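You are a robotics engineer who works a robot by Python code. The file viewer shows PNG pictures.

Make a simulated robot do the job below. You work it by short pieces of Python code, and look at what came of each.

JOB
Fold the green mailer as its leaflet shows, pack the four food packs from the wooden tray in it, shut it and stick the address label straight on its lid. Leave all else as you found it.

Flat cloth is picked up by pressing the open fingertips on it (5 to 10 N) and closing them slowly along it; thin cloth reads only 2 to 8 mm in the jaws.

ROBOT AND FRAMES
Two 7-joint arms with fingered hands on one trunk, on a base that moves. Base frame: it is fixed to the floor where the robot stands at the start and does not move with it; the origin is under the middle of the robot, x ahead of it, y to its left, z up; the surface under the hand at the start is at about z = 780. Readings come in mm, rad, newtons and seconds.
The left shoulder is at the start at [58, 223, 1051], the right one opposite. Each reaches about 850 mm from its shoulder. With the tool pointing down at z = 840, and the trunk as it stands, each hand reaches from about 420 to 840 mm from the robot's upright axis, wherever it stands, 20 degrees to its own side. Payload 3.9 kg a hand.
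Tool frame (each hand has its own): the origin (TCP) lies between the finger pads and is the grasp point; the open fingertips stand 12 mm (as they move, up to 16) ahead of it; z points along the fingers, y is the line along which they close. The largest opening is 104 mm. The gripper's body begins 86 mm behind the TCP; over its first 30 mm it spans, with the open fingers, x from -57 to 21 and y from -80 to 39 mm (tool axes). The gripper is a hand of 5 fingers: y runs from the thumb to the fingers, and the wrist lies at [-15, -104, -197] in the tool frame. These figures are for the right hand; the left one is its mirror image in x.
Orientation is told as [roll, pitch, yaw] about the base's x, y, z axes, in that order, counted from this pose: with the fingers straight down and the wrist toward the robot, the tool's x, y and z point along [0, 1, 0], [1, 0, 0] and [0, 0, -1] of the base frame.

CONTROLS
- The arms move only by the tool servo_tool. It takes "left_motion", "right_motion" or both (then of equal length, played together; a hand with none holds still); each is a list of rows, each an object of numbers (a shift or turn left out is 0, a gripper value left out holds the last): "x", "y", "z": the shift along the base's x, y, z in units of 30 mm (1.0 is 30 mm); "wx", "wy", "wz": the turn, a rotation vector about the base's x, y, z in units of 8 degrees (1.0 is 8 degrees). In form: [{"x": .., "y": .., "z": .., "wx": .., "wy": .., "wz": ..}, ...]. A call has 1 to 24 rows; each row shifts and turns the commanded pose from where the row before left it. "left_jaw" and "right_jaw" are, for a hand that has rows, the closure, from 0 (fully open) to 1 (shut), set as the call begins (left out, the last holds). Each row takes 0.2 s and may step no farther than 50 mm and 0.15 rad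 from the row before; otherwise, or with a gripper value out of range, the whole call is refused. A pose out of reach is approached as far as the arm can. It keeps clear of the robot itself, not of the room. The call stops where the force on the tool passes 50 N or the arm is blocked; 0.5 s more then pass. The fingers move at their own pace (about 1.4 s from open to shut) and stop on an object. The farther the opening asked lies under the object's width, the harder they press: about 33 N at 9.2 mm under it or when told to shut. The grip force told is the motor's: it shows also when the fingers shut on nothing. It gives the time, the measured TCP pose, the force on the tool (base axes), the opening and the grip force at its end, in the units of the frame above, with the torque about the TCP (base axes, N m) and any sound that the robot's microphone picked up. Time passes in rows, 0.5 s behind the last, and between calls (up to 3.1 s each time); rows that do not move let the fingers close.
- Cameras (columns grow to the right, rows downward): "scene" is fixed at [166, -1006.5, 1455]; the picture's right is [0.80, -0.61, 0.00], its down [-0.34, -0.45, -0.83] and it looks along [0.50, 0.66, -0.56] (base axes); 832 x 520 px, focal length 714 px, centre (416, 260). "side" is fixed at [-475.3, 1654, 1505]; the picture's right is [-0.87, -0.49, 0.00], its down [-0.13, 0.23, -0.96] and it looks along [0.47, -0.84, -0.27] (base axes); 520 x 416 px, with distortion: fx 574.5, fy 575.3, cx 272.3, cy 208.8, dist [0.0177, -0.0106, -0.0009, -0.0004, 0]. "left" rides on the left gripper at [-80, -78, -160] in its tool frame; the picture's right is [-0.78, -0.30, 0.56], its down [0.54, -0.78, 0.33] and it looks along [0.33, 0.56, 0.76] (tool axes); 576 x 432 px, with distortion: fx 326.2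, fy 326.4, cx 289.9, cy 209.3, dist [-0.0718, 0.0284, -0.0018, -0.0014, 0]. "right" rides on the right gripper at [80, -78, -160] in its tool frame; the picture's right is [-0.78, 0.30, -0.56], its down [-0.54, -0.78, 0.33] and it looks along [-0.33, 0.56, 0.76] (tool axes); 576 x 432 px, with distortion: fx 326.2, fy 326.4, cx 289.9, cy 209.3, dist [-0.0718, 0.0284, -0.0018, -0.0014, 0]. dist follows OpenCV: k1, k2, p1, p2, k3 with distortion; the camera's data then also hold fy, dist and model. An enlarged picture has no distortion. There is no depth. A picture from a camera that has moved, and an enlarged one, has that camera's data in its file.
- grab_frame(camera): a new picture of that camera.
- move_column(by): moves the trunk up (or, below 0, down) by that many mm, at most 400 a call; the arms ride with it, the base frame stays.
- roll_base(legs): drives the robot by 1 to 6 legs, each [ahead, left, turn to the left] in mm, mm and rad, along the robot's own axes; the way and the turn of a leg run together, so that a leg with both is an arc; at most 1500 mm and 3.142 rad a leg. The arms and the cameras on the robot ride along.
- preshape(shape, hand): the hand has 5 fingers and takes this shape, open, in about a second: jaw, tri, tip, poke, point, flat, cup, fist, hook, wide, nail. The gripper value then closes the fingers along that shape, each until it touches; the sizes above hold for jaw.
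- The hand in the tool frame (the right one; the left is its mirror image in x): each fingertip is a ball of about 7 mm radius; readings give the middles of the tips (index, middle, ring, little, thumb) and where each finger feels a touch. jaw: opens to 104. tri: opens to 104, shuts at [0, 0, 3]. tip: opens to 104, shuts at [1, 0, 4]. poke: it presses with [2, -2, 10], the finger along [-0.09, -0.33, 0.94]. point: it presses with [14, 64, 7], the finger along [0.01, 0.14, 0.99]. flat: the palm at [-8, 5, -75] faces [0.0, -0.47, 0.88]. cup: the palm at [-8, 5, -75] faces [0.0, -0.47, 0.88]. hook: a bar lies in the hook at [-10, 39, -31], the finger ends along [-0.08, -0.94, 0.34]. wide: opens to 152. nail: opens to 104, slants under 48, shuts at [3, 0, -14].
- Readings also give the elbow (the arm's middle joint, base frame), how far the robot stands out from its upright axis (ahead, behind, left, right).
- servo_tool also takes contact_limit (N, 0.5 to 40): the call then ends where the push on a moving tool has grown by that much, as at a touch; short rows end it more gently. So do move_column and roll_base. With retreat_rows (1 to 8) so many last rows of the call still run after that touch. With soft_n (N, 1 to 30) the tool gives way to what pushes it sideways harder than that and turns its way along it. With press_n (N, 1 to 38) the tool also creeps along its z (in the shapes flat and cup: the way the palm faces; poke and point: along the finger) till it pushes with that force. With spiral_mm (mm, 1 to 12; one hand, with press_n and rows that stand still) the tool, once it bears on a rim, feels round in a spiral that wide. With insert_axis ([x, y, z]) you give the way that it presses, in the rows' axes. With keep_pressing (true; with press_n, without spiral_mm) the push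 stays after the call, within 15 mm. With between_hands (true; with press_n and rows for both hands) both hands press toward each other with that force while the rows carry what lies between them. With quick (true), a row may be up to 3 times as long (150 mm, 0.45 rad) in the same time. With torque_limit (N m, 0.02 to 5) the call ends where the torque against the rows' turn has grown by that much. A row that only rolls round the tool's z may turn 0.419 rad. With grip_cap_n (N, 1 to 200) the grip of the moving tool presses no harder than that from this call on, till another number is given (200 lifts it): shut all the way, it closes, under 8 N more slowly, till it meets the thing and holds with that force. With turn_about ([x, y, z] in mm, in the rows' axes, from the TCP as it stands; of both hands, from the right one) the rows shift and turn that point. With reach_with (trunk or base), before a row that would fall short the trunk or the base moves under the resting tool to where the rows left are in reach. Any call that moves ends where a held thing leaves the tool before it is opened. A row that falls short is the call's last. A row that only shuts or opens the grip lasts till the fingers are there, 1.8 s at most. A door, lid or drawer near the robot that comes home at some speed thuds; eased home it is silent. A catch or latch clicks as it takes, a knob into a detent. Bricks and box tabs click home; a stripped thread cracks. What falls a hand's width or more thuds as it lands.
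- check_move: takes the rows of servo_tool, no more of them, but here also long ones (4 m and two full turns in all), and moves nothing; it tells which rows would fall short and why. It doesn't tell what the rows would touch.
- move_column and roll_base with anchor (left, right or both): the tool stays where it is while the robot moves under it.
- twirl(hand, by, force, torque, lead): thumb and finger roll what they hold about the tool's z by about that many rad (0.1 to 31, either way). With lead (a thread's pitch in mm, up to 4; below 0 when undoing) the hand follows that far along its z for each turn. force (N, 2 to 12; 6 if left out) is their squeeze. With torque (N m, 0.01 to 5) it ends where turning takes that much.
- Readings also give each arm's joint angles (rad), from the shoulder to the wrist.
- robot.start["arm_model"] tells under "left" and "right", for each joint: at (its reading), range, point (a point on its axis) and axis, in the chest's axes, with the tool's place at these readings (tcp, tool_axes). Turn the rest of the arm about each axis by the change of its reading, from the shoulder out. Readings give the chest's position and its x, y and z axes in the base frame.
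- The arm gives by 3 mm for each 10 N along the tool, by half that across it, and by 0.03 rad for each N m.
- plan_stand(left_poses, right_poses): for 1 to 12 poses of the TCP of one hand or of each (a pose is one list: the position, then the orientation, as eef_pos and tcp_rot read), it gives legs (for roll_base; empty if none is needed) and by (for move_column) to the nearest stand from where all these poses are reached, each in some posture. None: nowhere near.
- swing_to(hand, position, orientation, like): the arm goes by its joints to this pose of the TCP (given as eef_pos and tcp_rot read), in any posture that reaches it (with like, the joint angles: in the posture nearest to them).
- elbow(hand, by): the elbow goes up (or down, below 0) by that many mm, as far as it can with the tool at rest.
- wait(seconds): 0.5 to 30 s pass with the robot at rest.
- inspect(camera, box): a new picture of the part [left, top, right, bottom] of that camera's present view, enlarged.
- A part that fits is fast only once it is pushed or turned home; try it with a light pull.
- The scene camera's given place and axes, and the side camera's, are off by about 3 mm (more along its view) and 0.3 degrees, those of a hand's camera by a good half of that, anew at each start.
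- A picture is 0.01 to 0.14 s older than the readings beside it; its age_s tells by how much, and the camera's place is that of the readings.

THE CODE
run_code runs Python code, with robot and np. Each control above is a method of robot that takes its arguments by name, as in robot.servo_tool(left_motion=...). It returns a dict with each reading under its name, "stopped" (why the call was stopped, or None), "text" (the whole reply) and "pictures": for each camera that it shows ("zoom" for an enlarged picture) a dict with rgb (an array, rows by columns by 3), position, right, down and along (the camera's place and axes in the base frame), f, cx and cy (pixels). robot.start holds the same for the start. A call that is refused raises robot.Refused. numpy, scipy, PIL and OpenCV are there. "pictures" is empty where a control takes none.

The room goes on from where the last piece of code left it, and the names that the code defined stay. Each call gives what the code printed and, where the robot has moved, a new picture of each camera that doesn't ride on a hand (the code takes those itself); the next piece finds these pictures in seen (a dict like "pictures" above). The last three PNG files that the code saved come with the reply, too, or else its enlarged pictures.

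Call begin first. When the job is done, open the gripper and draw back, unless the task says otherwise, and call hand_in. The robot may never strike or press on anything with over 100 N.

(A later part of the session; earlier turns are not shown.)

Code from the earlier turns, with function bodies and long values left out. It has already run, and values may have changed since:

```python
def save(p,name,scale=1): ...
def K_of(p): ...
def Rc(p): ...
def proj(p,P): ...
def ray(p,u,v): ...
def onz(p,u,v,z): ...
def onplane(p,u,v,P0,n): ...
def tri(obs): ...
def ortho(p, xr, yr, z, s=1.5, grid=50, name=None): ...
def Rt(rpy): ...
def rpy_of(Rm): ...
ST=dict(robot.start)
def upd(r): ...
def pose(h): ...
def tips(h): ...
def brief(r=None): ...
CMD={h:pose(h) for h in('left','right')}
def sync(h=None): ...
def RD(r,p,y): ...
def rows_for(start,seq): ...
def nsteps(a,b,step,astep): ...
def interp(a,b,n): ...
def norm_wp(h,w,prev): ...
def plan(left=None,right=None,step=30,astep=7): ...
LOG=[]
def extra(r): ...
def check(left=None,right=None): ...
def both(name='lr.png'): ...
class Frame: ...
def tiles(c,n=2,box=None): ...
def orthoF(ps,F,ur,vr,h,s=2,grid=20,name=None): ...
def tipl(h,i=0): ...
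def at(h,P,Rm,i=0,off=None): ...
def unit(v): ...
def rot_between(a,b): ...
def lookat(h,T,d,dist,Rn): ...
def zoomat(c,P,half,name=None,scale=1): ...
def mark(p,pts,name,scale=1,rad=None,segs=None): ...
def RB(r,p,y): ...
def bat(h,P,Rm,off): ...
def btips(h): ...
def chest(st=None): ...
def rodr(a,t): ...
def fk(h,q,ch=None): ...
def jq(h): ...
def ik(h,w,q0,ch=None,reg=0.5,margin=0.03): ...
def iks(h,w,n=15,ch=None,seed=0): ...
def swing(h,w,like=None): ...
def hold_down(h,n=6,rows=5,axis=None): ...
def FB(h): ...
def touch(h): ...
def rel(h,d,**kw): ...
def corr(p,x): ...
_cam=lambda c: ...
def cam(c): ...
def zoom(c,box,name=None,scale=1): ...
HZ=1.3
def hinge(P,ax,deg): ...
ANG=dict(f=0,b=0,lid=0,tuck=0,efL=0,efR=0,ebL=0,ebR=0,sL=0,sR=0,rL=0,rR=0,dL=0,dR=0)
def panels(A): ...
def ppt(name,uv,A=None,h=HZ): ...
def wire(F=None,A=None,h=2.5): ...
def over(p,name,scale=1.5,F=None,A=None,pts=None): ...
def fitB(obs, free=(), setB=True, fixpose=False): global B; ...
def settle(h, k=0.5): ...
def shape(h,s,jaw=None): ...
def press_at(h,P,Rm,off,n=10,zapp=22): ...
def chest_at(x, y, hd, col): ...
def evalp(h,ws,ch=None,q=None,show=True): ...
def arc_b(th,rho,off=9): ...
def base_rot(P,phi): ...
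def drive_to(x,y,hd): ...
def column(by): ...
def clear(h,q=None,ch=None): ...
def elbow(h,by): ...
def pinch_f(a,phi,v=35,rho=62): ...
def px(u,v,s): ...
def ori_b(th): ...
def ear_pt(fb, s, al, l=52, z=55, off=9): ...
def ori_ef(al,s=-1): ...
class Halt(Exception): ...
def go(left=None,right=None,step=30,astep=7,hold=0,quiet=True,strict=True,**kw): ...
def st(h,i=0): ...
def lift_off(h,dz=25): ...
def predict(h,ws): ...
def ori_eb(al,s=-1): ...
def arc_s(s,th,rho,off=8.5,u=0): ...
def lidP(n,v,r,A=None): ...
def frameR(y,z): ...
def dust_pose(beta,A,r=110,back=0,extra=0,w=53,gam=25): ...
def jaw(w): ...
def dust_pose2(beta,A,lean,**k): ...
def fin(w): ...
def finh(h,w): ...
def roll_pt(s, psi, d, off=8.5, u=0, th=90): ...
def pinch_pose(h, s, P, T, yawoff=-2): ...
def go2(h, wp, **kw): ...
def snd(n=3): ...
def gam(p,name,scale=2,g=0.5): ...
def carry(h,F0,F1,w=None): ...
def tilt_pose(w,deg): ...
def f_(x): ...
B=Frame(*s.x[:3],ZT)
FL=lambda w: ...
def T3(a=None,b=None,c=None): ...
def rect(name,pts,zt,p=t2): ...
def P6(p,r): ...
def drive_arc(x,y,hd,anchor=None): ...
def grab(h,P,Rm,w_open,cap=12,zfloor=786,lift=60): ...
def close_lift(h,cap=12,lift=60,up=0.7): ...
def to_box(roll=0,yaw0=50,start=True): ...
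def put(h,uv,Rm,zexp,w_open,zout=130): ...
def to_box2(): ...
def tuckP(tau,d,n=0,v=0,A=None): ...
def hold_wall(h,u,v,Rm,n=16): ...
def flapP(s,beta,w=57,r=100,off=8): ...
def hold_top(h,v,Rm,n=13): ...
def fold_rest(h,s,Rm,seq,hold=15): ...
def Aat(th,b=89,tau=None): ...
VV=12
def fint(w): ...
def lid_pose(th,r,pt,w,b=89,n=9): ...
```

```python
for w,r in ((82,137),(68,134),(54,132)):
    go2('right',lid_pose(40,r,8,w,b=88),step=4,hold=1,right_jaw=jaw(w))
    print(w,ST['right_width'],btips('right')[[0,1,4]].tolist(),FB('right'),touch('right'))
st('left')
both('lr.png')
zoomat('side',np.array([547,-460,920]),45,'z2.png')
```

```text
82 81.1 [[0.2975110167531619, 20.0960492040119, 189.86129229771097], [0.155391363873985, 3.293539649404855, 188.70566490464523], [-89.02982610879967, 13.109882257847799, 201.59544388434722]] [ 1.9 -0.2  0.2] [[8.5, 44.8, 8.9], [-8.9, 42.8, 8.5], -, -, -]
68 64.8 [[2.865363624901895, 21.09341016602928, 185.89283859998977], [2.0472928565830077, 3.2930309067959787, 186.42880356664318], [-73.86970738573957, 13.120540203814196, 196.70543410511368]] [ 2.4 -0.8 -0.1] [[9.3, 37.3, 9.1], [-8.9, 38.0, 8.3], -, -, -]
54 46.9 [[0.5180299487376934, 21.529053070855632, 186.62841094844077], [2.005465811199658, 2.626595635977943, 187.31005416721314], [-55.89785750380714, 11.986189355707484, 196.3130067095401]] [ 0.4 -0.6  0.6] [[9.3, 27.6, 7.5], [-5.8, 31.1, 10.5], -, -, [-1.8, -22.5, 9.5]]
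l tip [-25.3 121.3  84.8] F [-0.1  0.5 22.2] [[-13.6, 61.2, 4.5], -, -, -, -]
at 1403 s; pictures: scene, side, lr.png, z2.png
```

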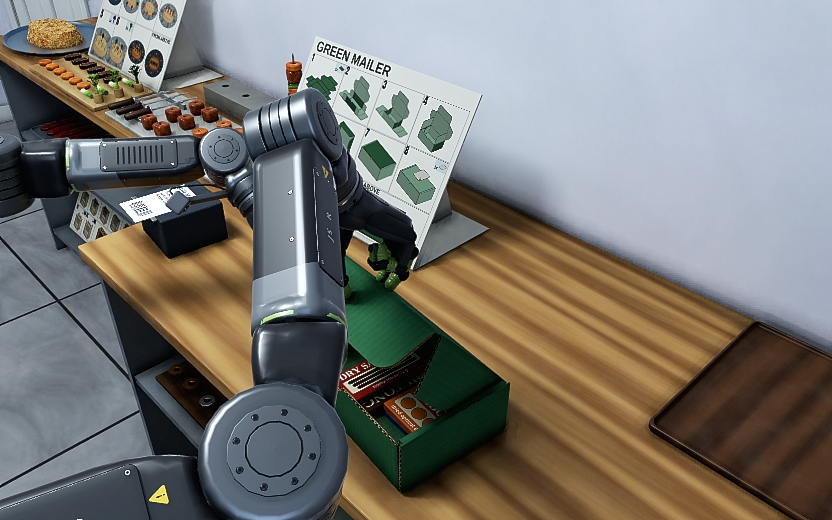

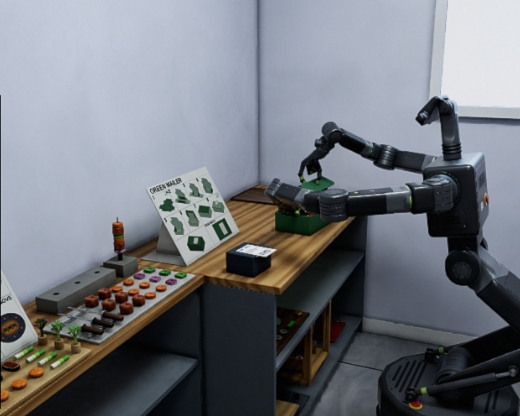

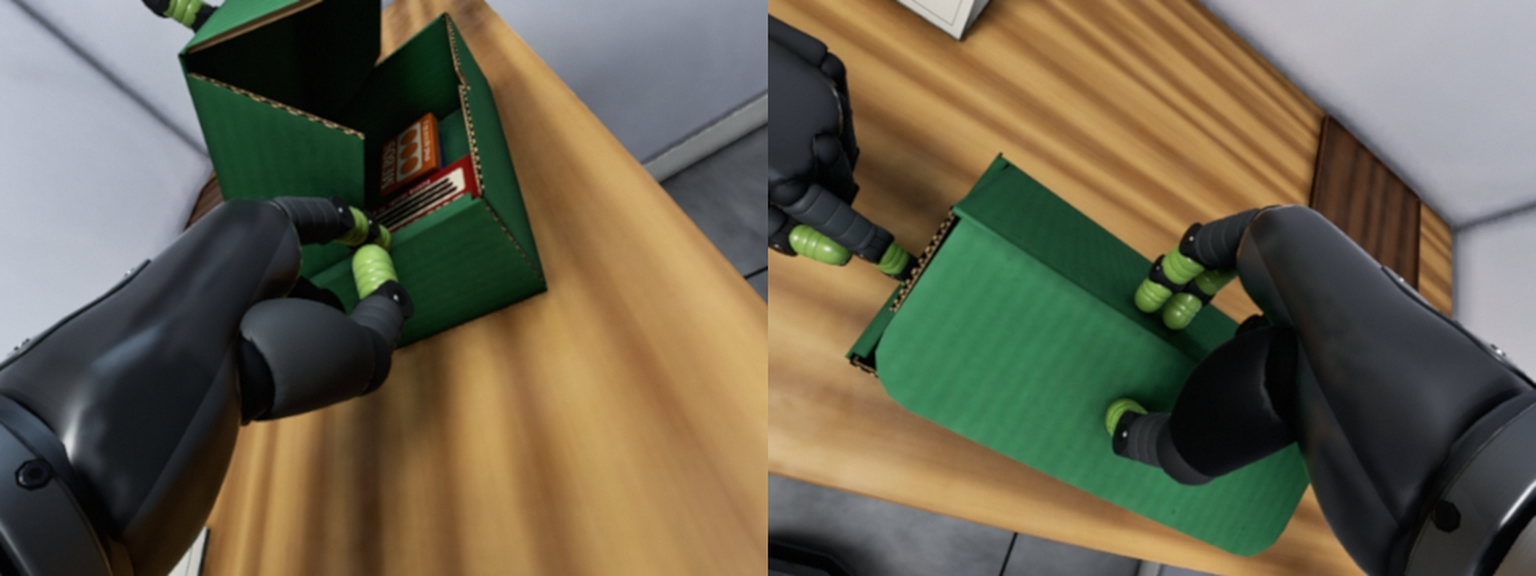

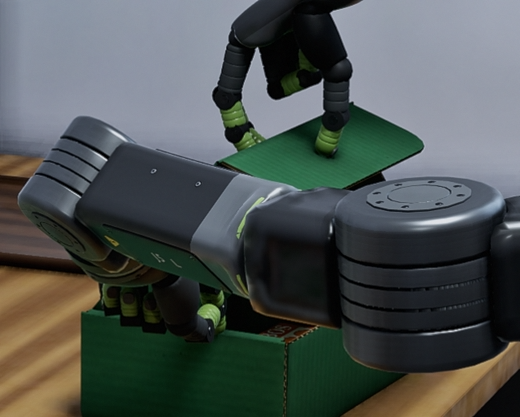

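```python
print(LOG[-1])
p=cam('left'); 
A=Aat(39,87,62)
over(p,'o1.png',1.6,A=A)
p2=cam('right'); over(p2,'o2.png',1.6,A=A)
p3=zoomat('scene',B.w([0,0,110]),110); over(p3,'o3.png',1.2,A=A)
```

```text
time_s: 1402.6
left_eef_pos: [523.3, -277.3, 848.2]
left_tcp_rot: [0.002, -0.268, -1.36]
left_wrist_force: [-0.1, 0.5, 22.2]
left_still pressing with: 22
left_ft_torque: [-1.38, 0.01, -0.01]
left_width: 96.1
left_finger_force: 0.1
left_shape: point
left_fingertips: [[-14.3, 61.7, 0.2], [8.6, -7.7, -57.4], [24.7, -9.5, -63.0], [37.0, -10.7, -67.0], [-18.4, 30.4, -27.4]]
left_touch: [[-13.6, 61.2, 4.5], -, -, -, -]
left_joint angles: [1.627, 0.541, -1.489, 1.059, 2.276, -1.031, -1.134]
left_elbow: [225.5, -5.6, 1022.5]
right_eef_pos: [516.8, -447.8, 974.1]
right_tcp_rot: [0.001, 0.137, -0.001]
right_wrist_force: [0.4, -0.6, 0.6]
right_ft_torque: [-0.01, -0.02, -0.01]
right_width: 46.9
right_finger_force: 3.0
right_shape: tri
right_fingertips: [[9.5, 31.6, 3.7], [-9.4, 33.0, 2.8], [-24.7, -6.9, -60.6], [-35.7, -6.5, -65.5], [-0.1, -25.6, 1.8]]
right_touch: [[9.3, 27.6, 7.5], [-5.8, 31.1, 10.5], -, -, [-1.8, -22.5, 9.5]]
right_joint angles: [1.744, 0.337, -1.14, 1.356, 1.038, -1.709, 0.922]
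right_elbow: [286.5, -691.4, 1061.6]
right joints allow a turn about the tool's z of: [1.396, -1.745]
trunk travel left (down, up): [-174.0, 217.0]
robot x, y, heading: [-102.2, -398.4, 0.05]
stands out: [692.0, 424.0, 443.0, 392.0]
chest position: [-84.5, -396.5, 1058.0]
chest axes: [[0.985, 0.0466, -0.166], [-0.0473, 0.9989, -0.0004], [0.1658, 0.0082, 0.9861]]
at 1403 s; pictures: o1.png, o2.png, o3.png
```

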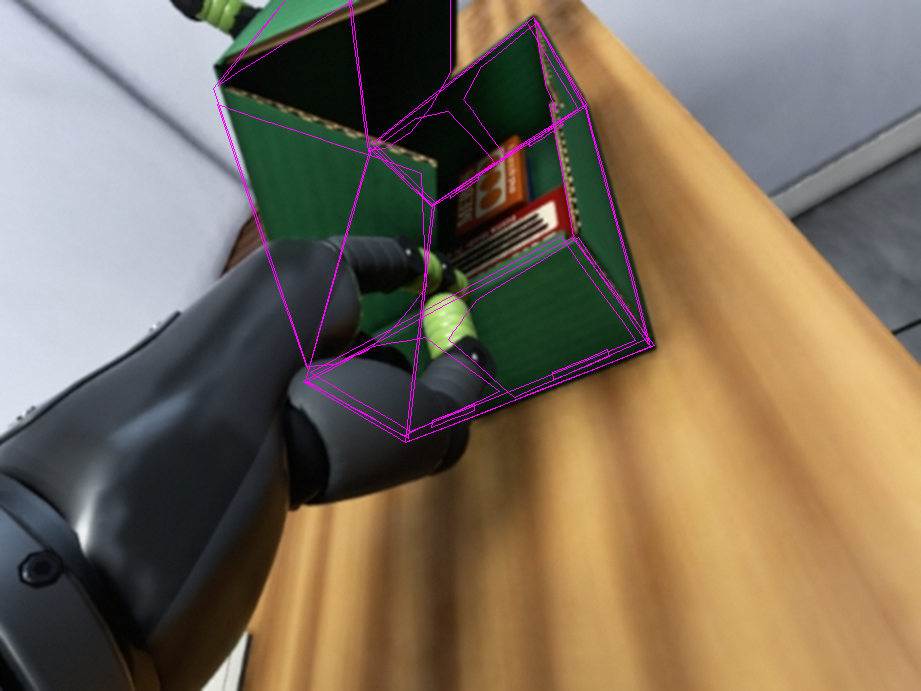

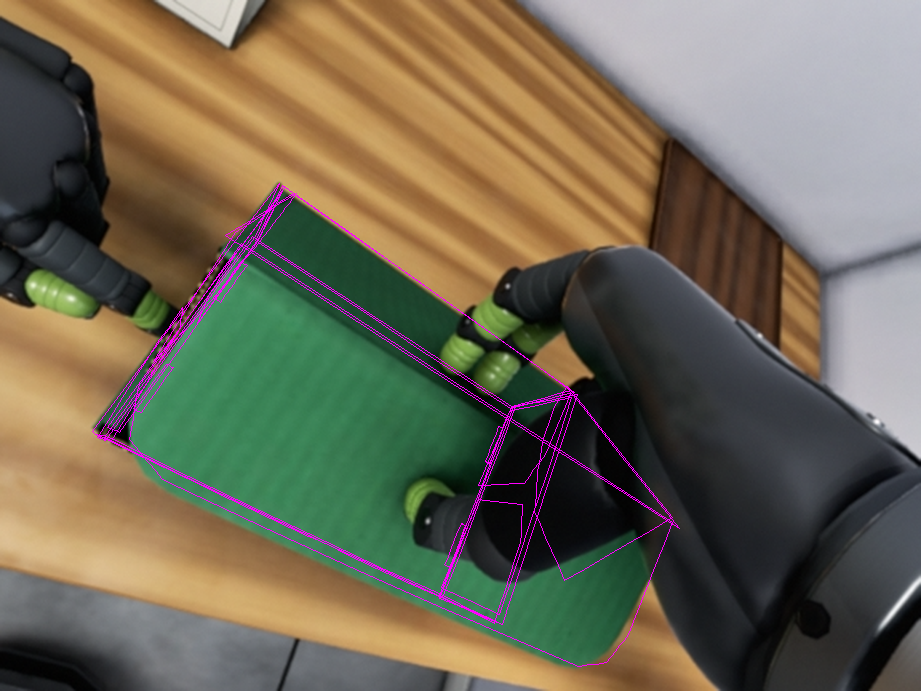

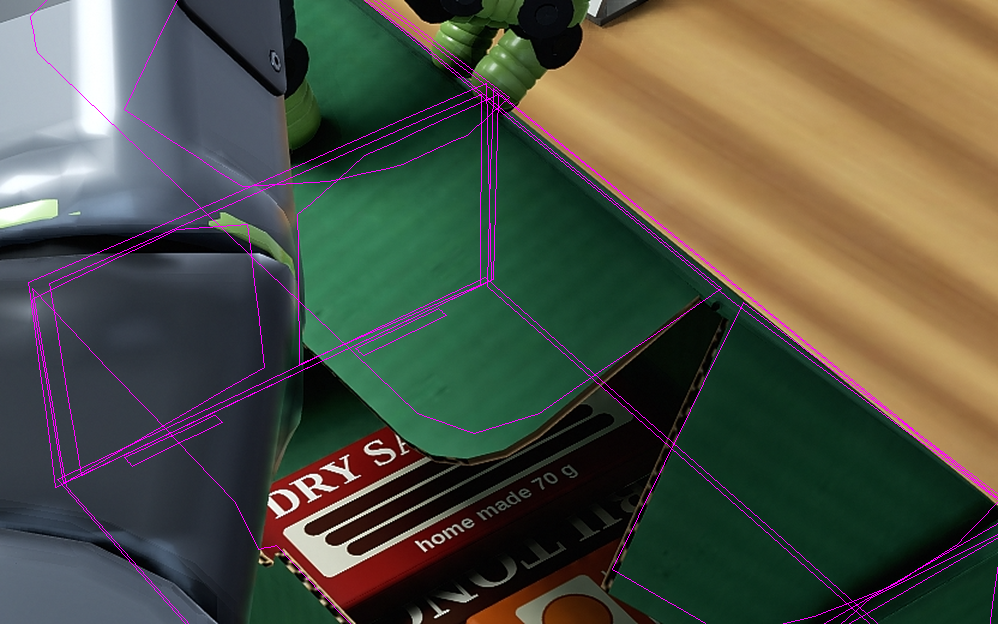

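```python
def rep():
    print('w',ST['right_width'],'gf',ST['right_finger_force'],btips('right')[[0,1,4]].round(1).tolist(),'FR',FB('right'),'FL',FB('left'),touch('right'))
go2('right',lid_pose(40,133,8,56,b=88),step=4,hold=2,right_jaw=jaw(61)); rep()
go2('right',[lid_pose(44,132,4,56,b=88),lid_pose(48,131,-1,56,b=88)],step=3,astep=2,hold=1,contact_limit=8); rep()
both('lr.png')
p3=zoomat('scene',B.w([0,0,110]),110); over(p3,'o3.png',1.2,A=Aat(48,89,72))
```

```text
w 60.5 gf 0.1 [[5.4, 20.3, 187.5], [6.1, 2.2, 187.3], [-69.2, 11.4, 199.8]] FR [0.1 0.  0.9] FL [-0.2  0.8 22.4] [[9.5, 34.0, 7.9], [-8.7, 33.9, 9.4], -, -, -]
w 59.7 gf 0.1 [[-8.7, 21.2, 173.1], [-8.6, 3.6, 172.7], [-83.3, 12.7, 173.3]] FR [1.  0.3 1.5] FL [-0.7  0.1 22.9] [[8.7, 33.3, 7.9], [-7.8, 34.0, 10.2], -, -, [0.5, -36.2, 9.7]]
at 1406 s; pictures: scene, side, lr.png, o3.png
```

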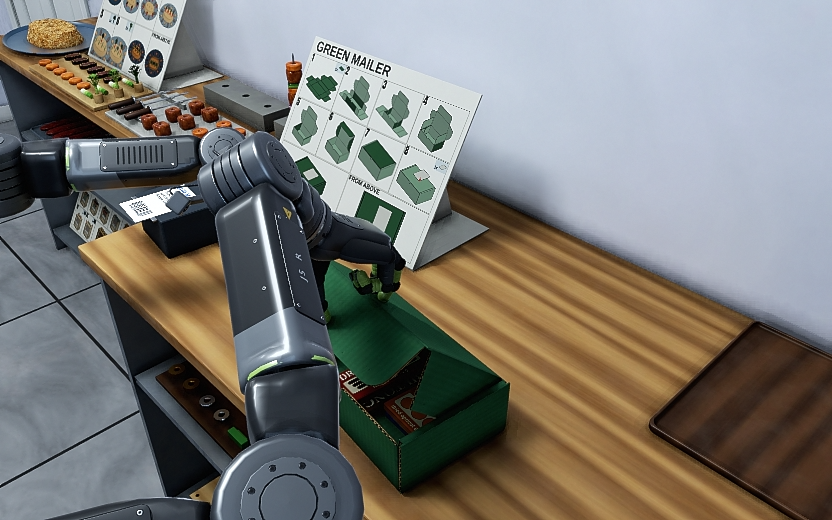

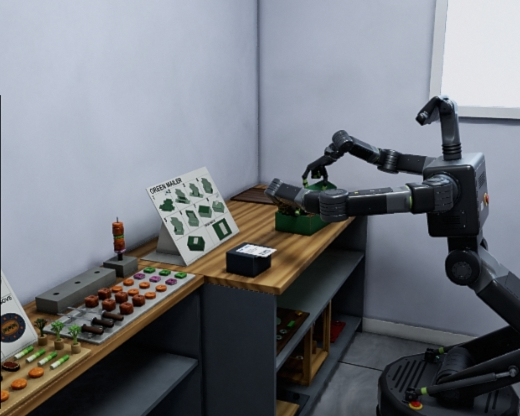

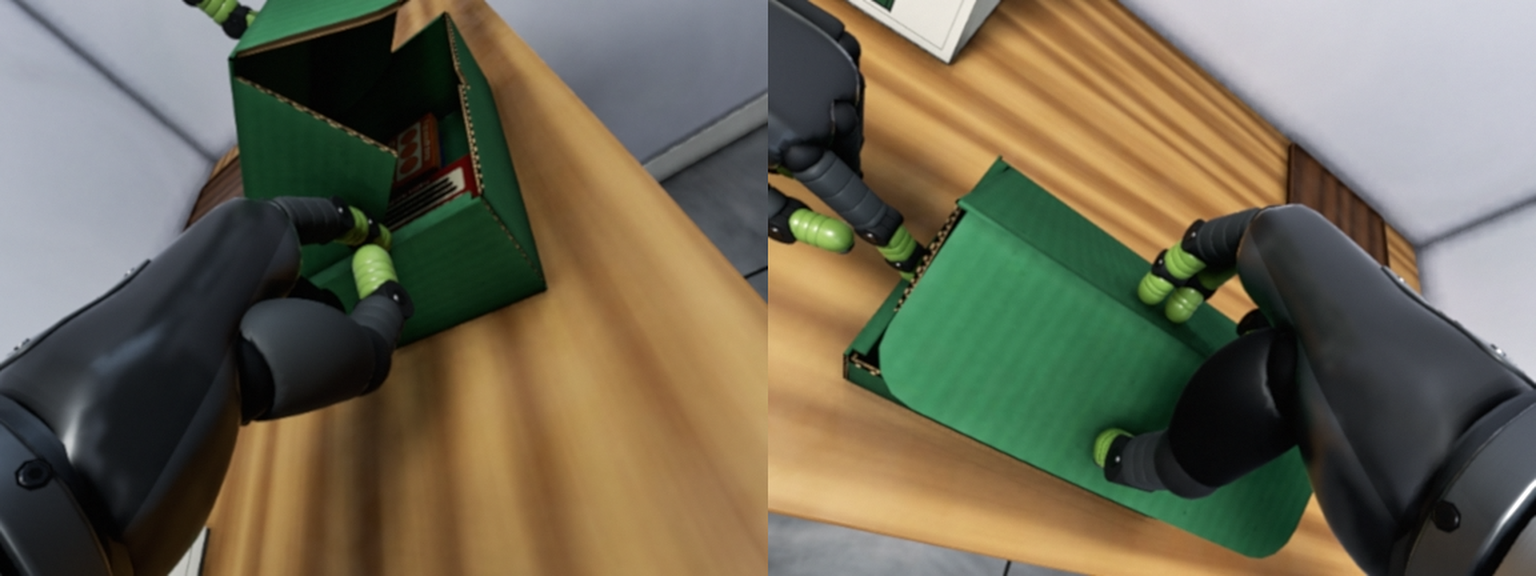

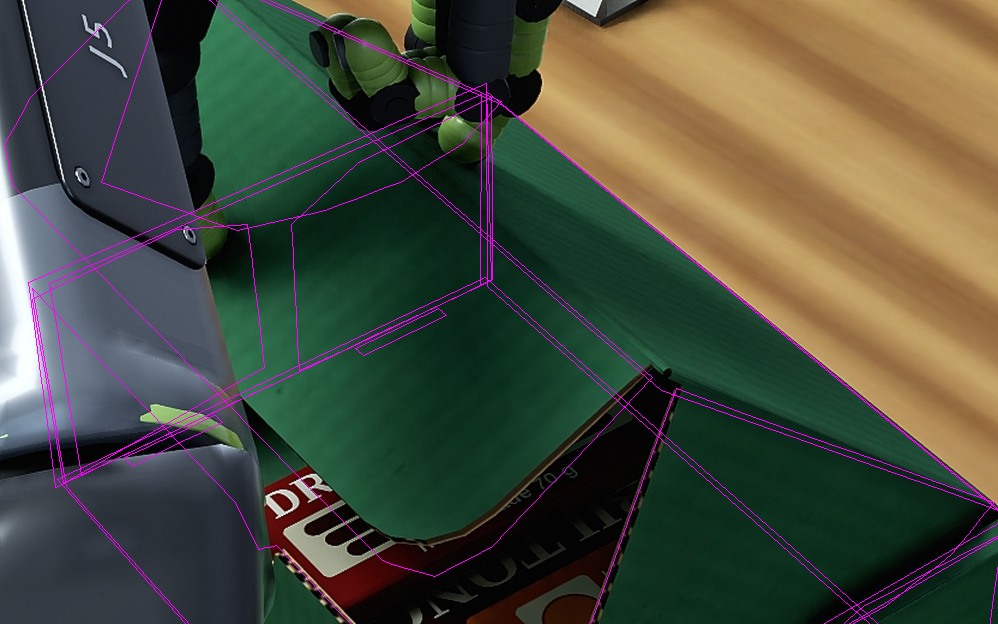

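```python
from scipy.optimize import brentq
def pin_pose(th,tau,d,dist=74.6,b=89,n=9):
    A=Aat(th,b); T=tuckP(tau,d,n,VV,A)
    r=brentq(lambda r: np.linalg.norm(lidP(n,VV,r,A)-T)-dist,60,156)
    F=lidP(n,VV,r,A); pt=-np.degrees(np.arctan2(F[2]-T[2],F[0]-T[0]))+1.0*0
    return bat('right',(F+T)/2,RB(0,pt,0),[0,0,3.5]),r,pt,T,F
for th,tau,d in ((48,66,47),(51,74,48),(54,82,49),(57,90,50),(59,99,50),(61,106,50),(65,106,50),(69,105,50)):
    P,r,pt,T,F=pin_pose(th,tau,d); print(th,tau,d,round(r,1),round(pt,1),T.round(0),F.round(0),B.l(P[0]).round(1),'tip',tuckP(tau,73,1.5,0,Aat(th,89)).round(0))
print(B.l(pose('right')[0]),B.l(CMD['right'][0]))
```

```text
48 66 47 124.5 1.7 [-81.  12. 171.] [ -6.  12. 169.] [-43.3  12.  173.8] tip [-101.    0.  154.]
51 74 48 123.0 -5.9 [-84.  12. 156.] [-10.  12. 164.] [-47.1  12.  163.4] tip [-100.    0.  136.]
54 82 49 120.8 -13.0 [-85.  12. 141.] [-12.  12. 158.] [-49.2  12.  152.6] tip [-96.   0. 118.]
57 90 50 117.3 -19.3 [-84.  12. 126.] [-13.  12. 151.] [-49.5  12.  141.7] tip [-90.   0. 103.]
59 99 50 110.5 -22.3 [-79.  12. 116.] [-10.  12. 144.] [-45.5  12.  133. ] tip [-80.   0.  91.]
61 106 50 103.9 -24.0 [-74.  12. 107.] [ -6.  12. 138.] [-41.7  12.  125.6] tip [-72.   0.  83.]
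65 106 50 103.9 -28.0 [-76.  12.  96.] [-10.  12. 131.] [-44.6  12.  117. ] tip [-72.   0.  73.]
69 105 50 104.9 -32.1 [-78.  12.  86.] [-14.  12. 125.] [-47.8  12.  108.5] tip [-73.   0.  62.]
[-45.7  12.6 176.1] [-45.1  12.  177. ]
at 1406 s; pictures: none, as the robot has not moved
```

```python
hold_down('left',28,rows=5,axis=[0,0,-1])
go2('right',lid_pose(48,129,6,55,b=89),step=4,astep=3,hold=0); 
go2('right',lid_pose(48,129,6,55,b=89),hold=2,right_jaw=jaw(56)); rep()
dist=ST['right_width']+15
wp=[pin_pose(th,tau,d,dist)[0] for th,tau,d in ((49,68,44),(51,74,44.5),(54,82,45),(56,89,45))]
go2('right',wp,step=3,astep=2.5,hold=0,contact_limit=12); rep()
both('lr.png')
p3=zoomat('scene',B.w([0,0,90]),110); over(p3,'o3.png',1.2,A=Aat(56,89,89))
```

```text
hold left [-24.1 121.8  85.8] [-0.92, 1.39, 25.26] left_mean force: [-0.92, 1.39, 25.26] | left_still pressing with: 28 | left_touch: [[-13.8, 62.4, 2.9], -, -, -, -] | right_mean force: [0.64, -0.41, 1.32] | right_touch: [[8.7, 32.9, 8.1], -, -, -, [0.3, -34.9, 10.2]]
w 56.8 gf 0.0 [[-9.0, 21.5, 172.0], [-9.4, 4.4, 171.4], [-81.1, 13.2, 180.6]] FR [ 1.3 -0.2  0.8] FL [-1.5  2.4 26.6] [[8.8, 32.4, 8.9], [-8.2, 35.1, 12.4], -, -, -]
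w 56.2 gf 0.0 [[-14.0, 20.5, 151.1], [-13.3, 3.5, 150.7], [-83.4, 12.6, 134.3]] FR [-1.5  0.2  1.8] FL [-0.8  2.9 27.1] [-, -, -, -, [0.6, -33.5, 7.8]]
at 1412 s; pictures: scene, side, lr.png, o3.png
```

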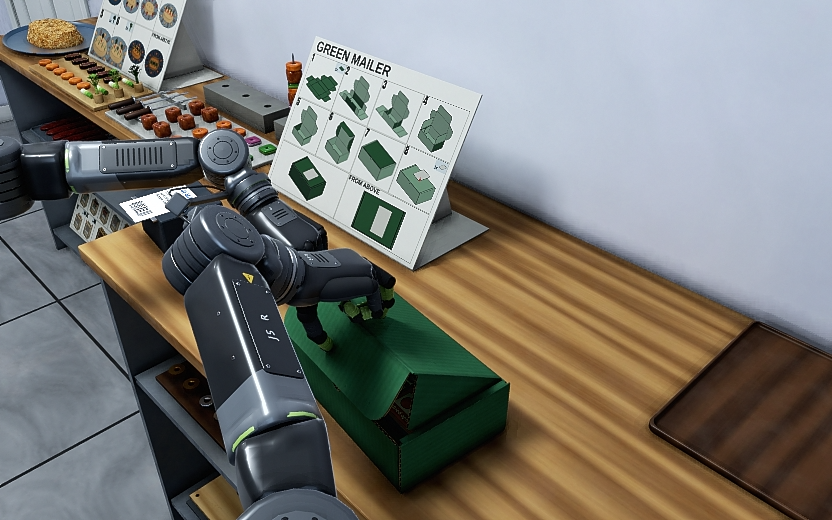

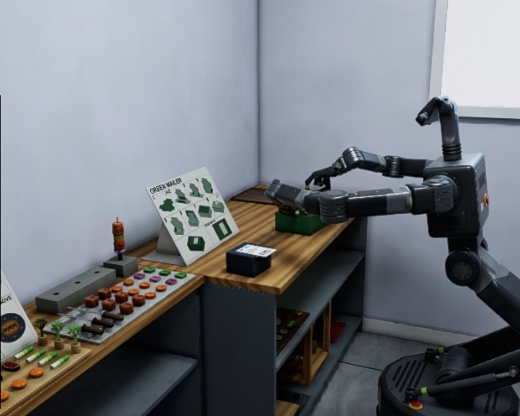

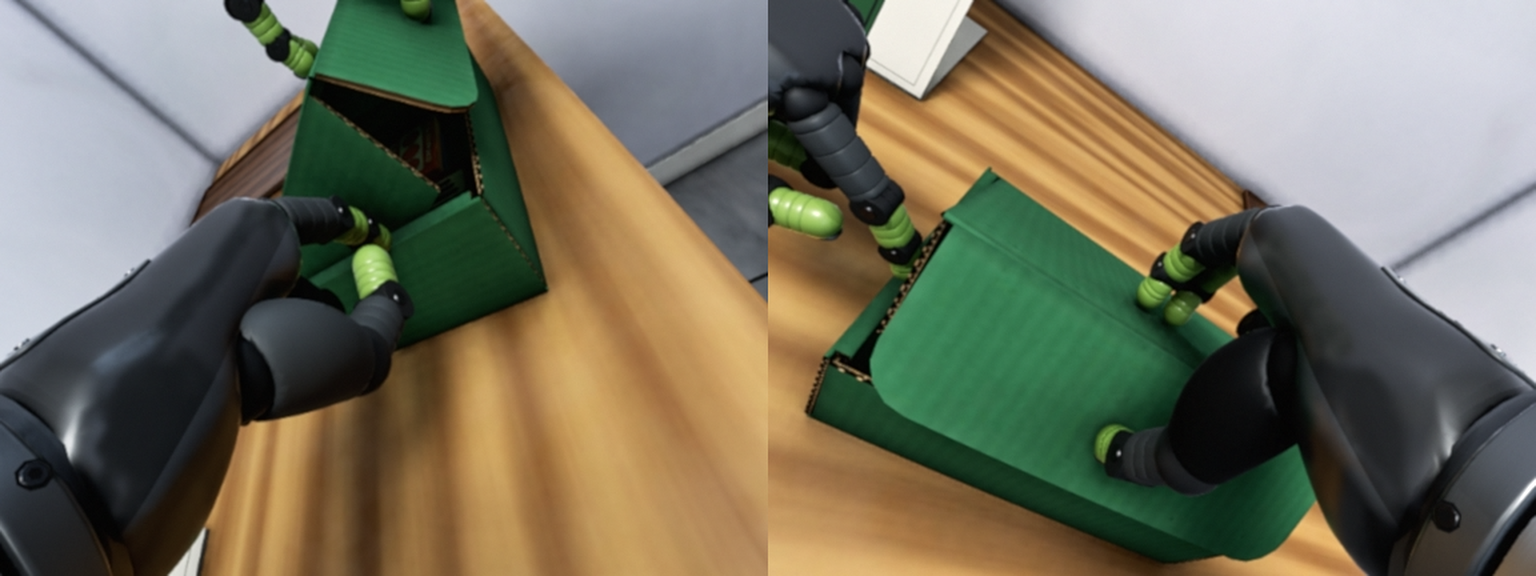

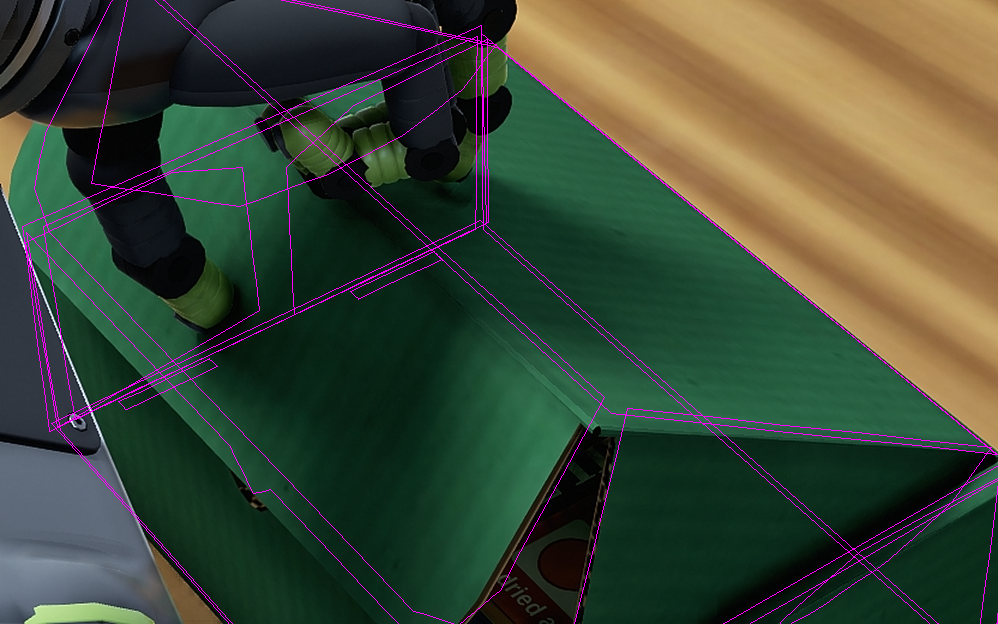

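```python
from scipy.optimize import least_squares
T=btips('right')[4]
for d in (36,39,42,45):
    s=least_squares(lambda x:(tuckP(x[1],d,8.5,12,Aat(x[0],89))-T)[[0,2]],[56,85]); print(d,s.x.round(1))
pL=cam('left'); over(pL,'o1.png',1.8,A=Aat(58.5,89,80))
pR=cam('right'); over(pR,'o2.png',1.6,A=Aat(58.5,89,80))
p3=zoomat('scene',B.w([-40,-60,90]),80); over(p3,'o3.png',1.2,A=Aat(58.5,89,80))
```

```text
36 [60.2 78.6]
39 [59.  80.6]
42 [57.9 82.4]
45 [56.7 84.1]
at 1412 s; pictures: o1.png, o2.png, o3.png
```

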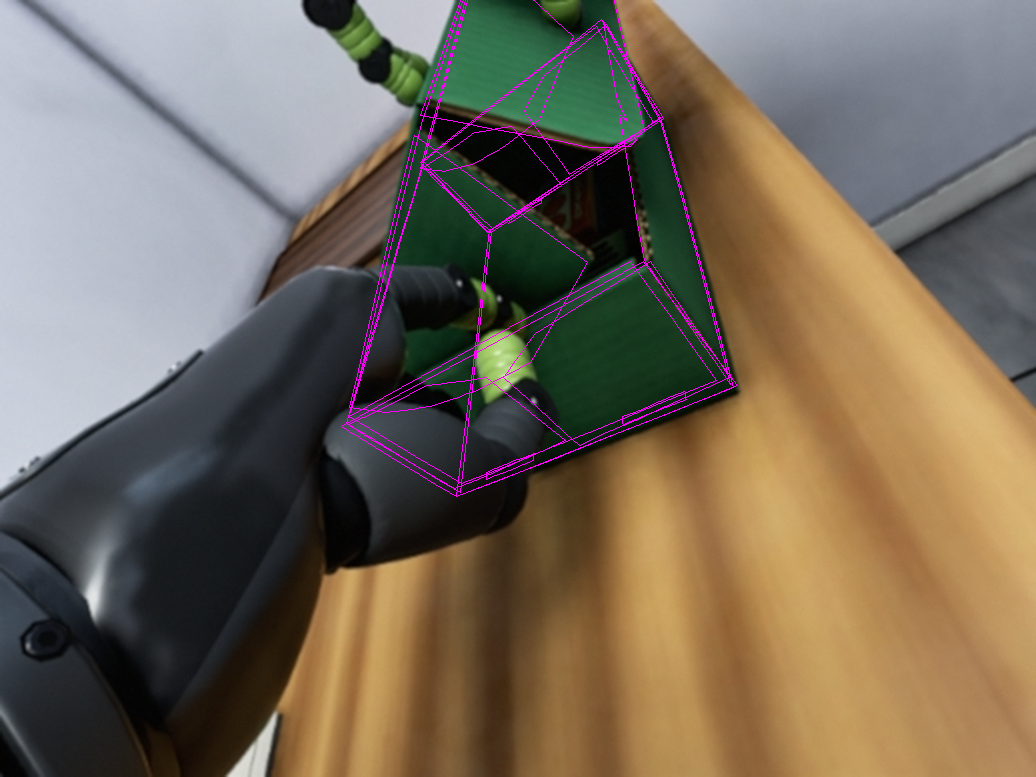

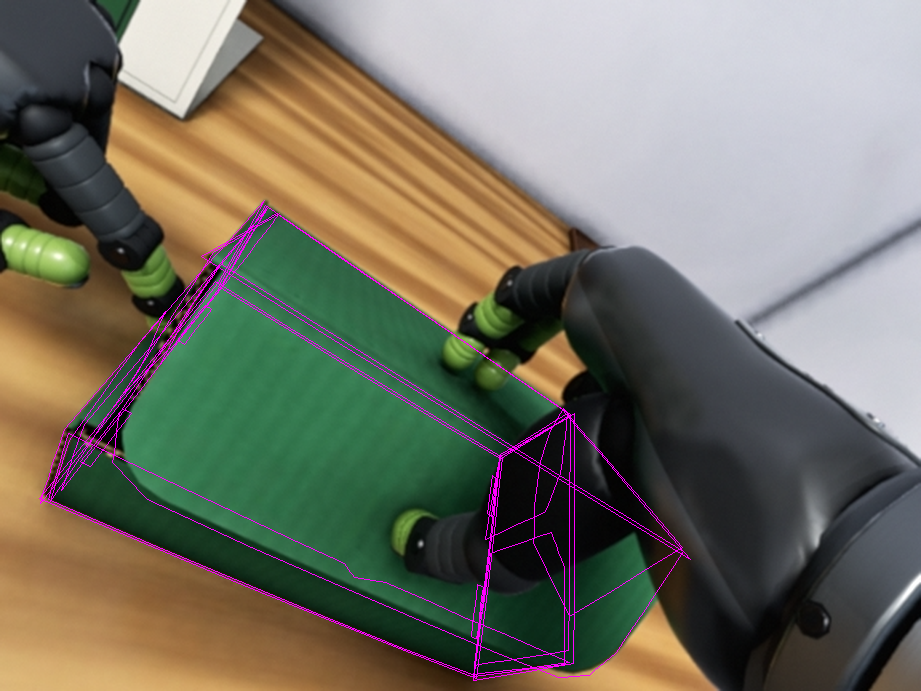

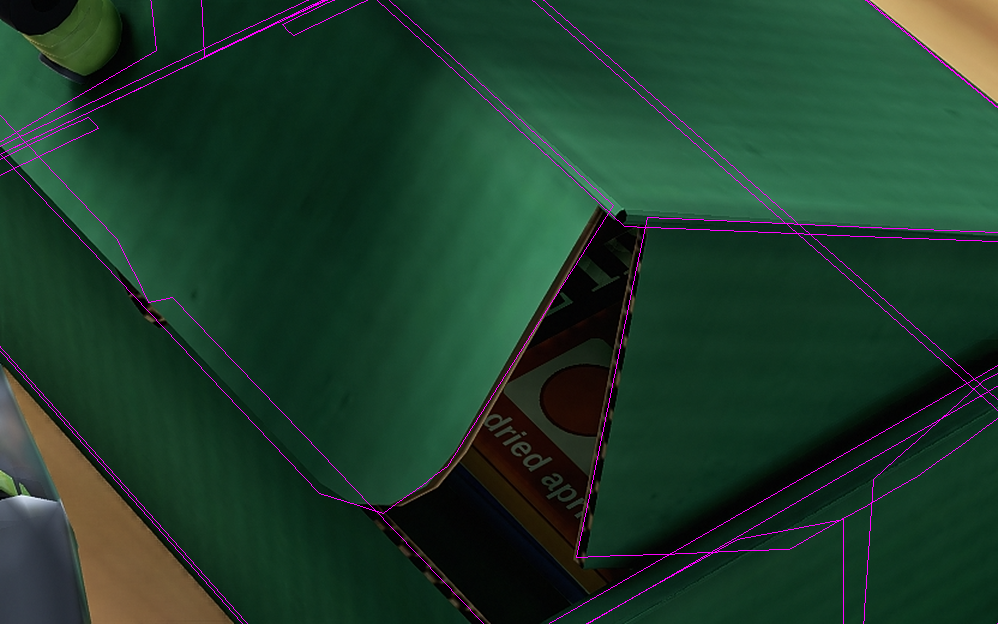

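```python
def pin_pose2(th,tau,d,dist=71.3,b=89,nf=11,nt=8.5):
    A=Aat(th,b); T=tuckP(tau,d,nt,12.6,A)
    r=brentq(lambda r: np.linalg.norm(lidP(nf,12.6,r,A)-T)-dist,60,156)
    F=lidP(nf,12.6,r,A); pt=-np.degrees(np.arctan2(F[2]-T[2],F[0]-T[0]))
    return bat('right',T,RB(0,pt,0),THB),r,pt,T,F
THB=np.array(ST['right_fingertips'][4]); print(THB)
for a in ((58,82,41.5),(58,90,41.5),(58.5,98,41.5),(59.5,106,41.5),(63,107,41.5),(68,106,41.5)):
    P,r,pt,T,F=pin_pose2(*a); print(a,round(r,1),round(pt,1),T.round(0),F.round(0),B.l(P[0]).round(1),'tip',tuckP(a[1],73,1.5,0,Aat(a[0],89)).round(0))
print(B.l(pose('right')[0]),B.l(CMD['right'][0]))
wp=[pin_pose2(th,tau,41.5)[0] for th,tau in ((58,90),(58.5,98),(59.5,106))]
go2('right',wp,step=5,astep=3,hold=0); rep()
pL=cam('left'); pR=cam('right'); p3=zoomat('scene',B.w([-50,-60,80]),70)
over(pL,'o1.png',1.8,A=Aat(59.5,89,106)); save(pR,'o2.png',1.6); save(p3,'o3.png',1.2)
```

```text
[  0.  -36.9   3.1]
(58, 82, 41.5) 118.3 -13.6 [-83.  13. 135.] [-14.  13. 151.] [-48.3  12.6 146.2] tip [-98.   0. 106.]
(58, 90, 41.5) 114.3 -15.4 [-79.  13. 130.] [-11.  13. 149.] [-44.7  12.6 143. ] tip [-90.   0. 100.]
(58.5, 98, 41.5) 109.3 -16.9 [-75.  13. 125.] [ -7.  13. 146.] [-40.9  12.6 138.7] tip [-81.   0.  93.]
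(59.5, 106, 41.5) 103.3 -17.8 [-71.  13. 119.] [ -3.  13. 141.] [-36.8  12.6 133.6] tip [-72.   0.  87.]
(63, 107, 41.5) 102.5 -21.2 [-72.  13. 110.] [ -6.  13. 136.] [-39.2  12.6 126.1] tip [-71.   0.  78.]
(68, 106, 41.5) 103.3 -26.3 [-75.  13.  97.] [-11.  13. 128.] [-43.5  12.6 115.7] tip [-72.   0.  65.]
[-48.5  12.7 146.6] [-46.6  12.  146.1]
w 57.2 gf 0.0 [[-5.1, 21.4, 141.5], [-4.2, 4.4, 141.1], [-73.4, 13.3, 121.0]] FR [-4.4  0.3  1.7] FL [ 1.   1.  26.4] [-, -, -, -, [0.6, -31.9, 7.7]]
at 1414 s; pictures: scene, side, o1.png, o2.png, o3.png
```

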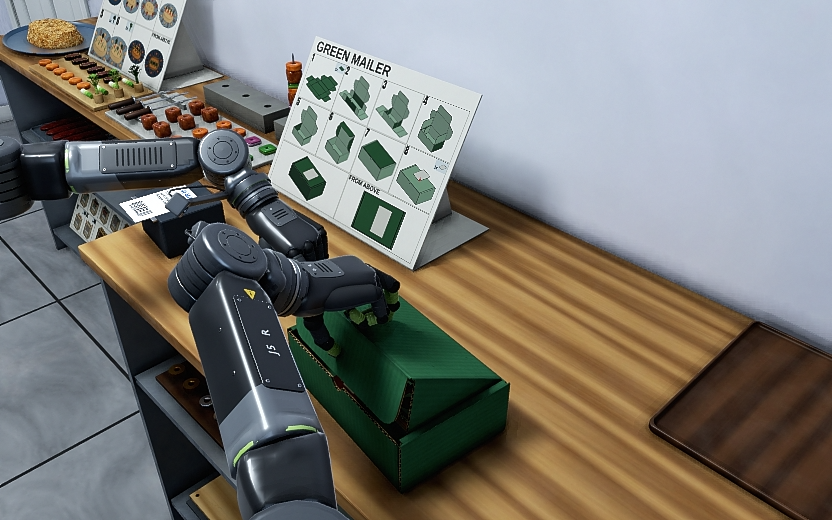

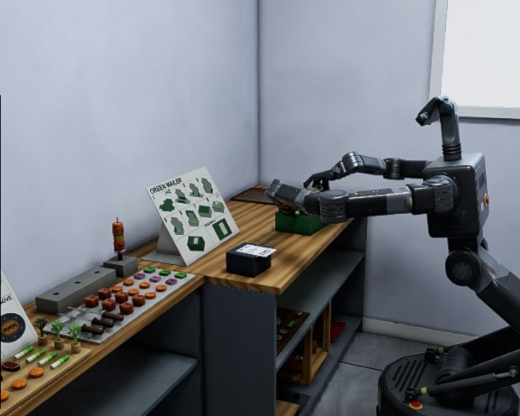

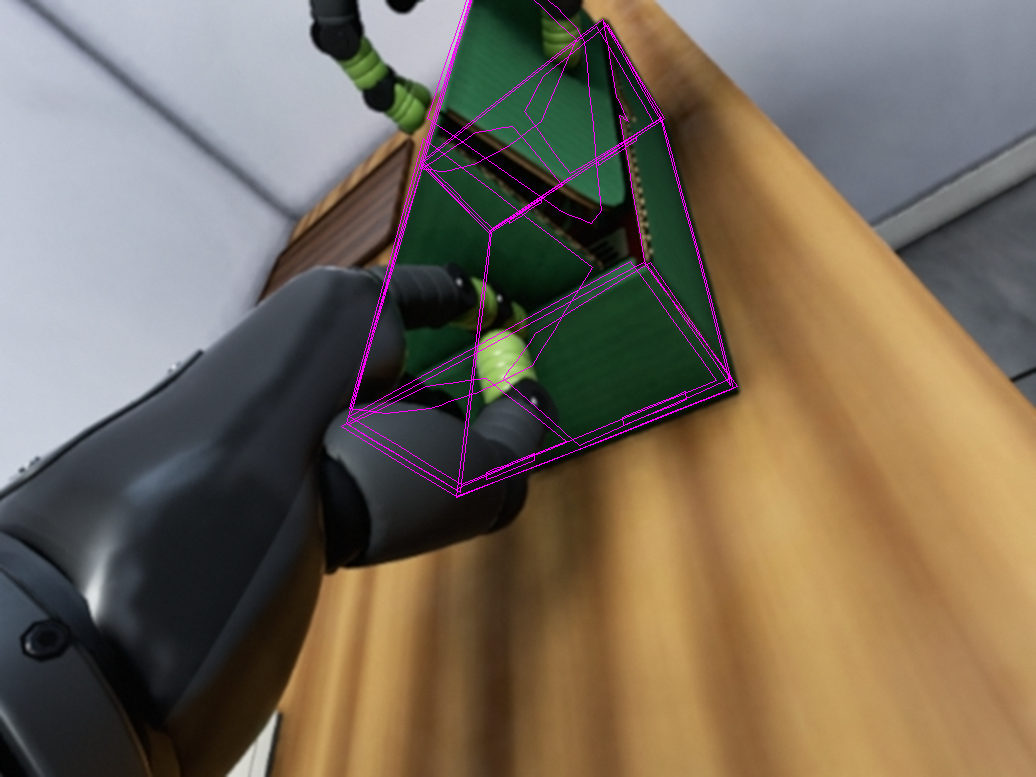

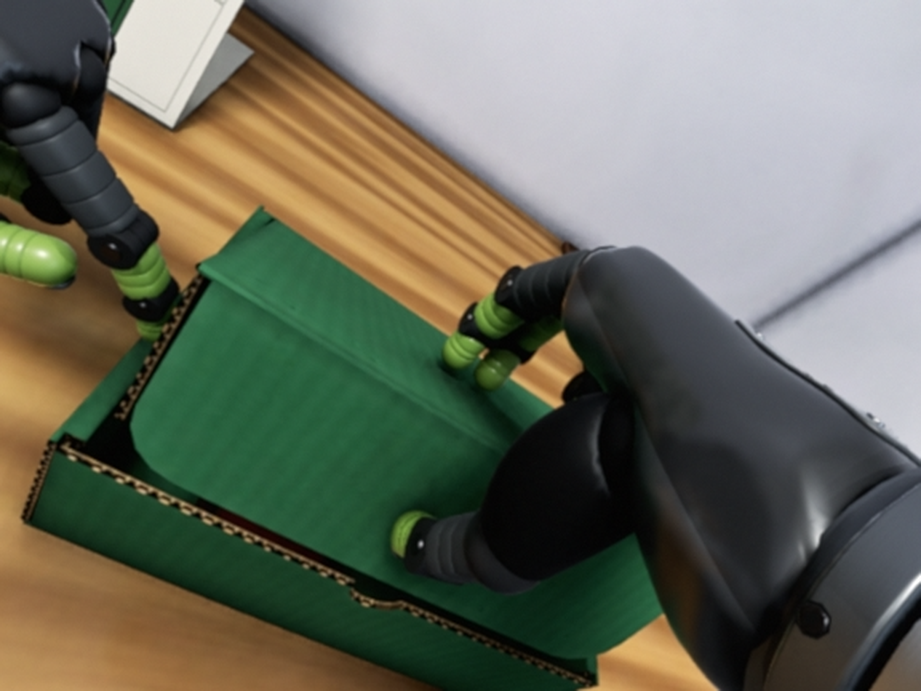

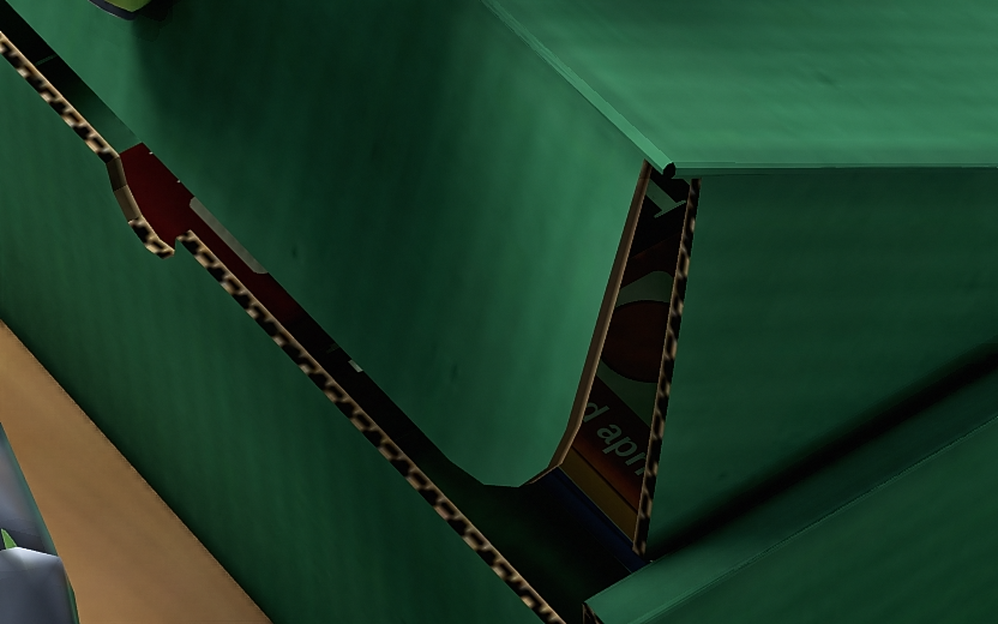

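```python
wp=[pin_pose2(th,tau,41.5)[0] for th,tau in ((61,109),(64,109),(68.5,107.5))]
go2('right',wp,step=5,astep=3,hold=0); rep()
ok=FB('right')[2]<6
if ok:
    go2('right',[lid_pose(70,110,-24,56.5),lid_pose(72,116,-19,56.5)],step=6,astep=3); rep()
pL=cam('left'); pR=cam('right'); p3=zoomat('scene',B.w([-50,-60,80]),70)
save(pL,'o1.png',1.8); save(pR,'o2.png',1.6); save(p3,'o3.png',1.2)
```

```text
w 55.3 gf 0.1 [[-13.2, 20.8, 126.9], [-12.3, 3.8, 126.7], [-76.2, 12.6, 97.4]] FR [-2.9 -1.3  1.5] FL [-0.3  3.5 26.2] [-, -, -, -, [0.3, -30.1, 5.9]]
w 57.7 gf 0.0 [[-26.9, 20.8, 125.8], [-25.1, 3.4, 125.8], [-95.2, 12.8, 102.6]] FR [ 2.5 -0.1  2.4] FL [-1.8  1.8 26.8] [[9.0, 32.5, 9.3], [-8.5, 37.0, 11.9], -, -, -]
at 1417 s; pictures: scene, side, o1.png, o2.png, o3.png
```

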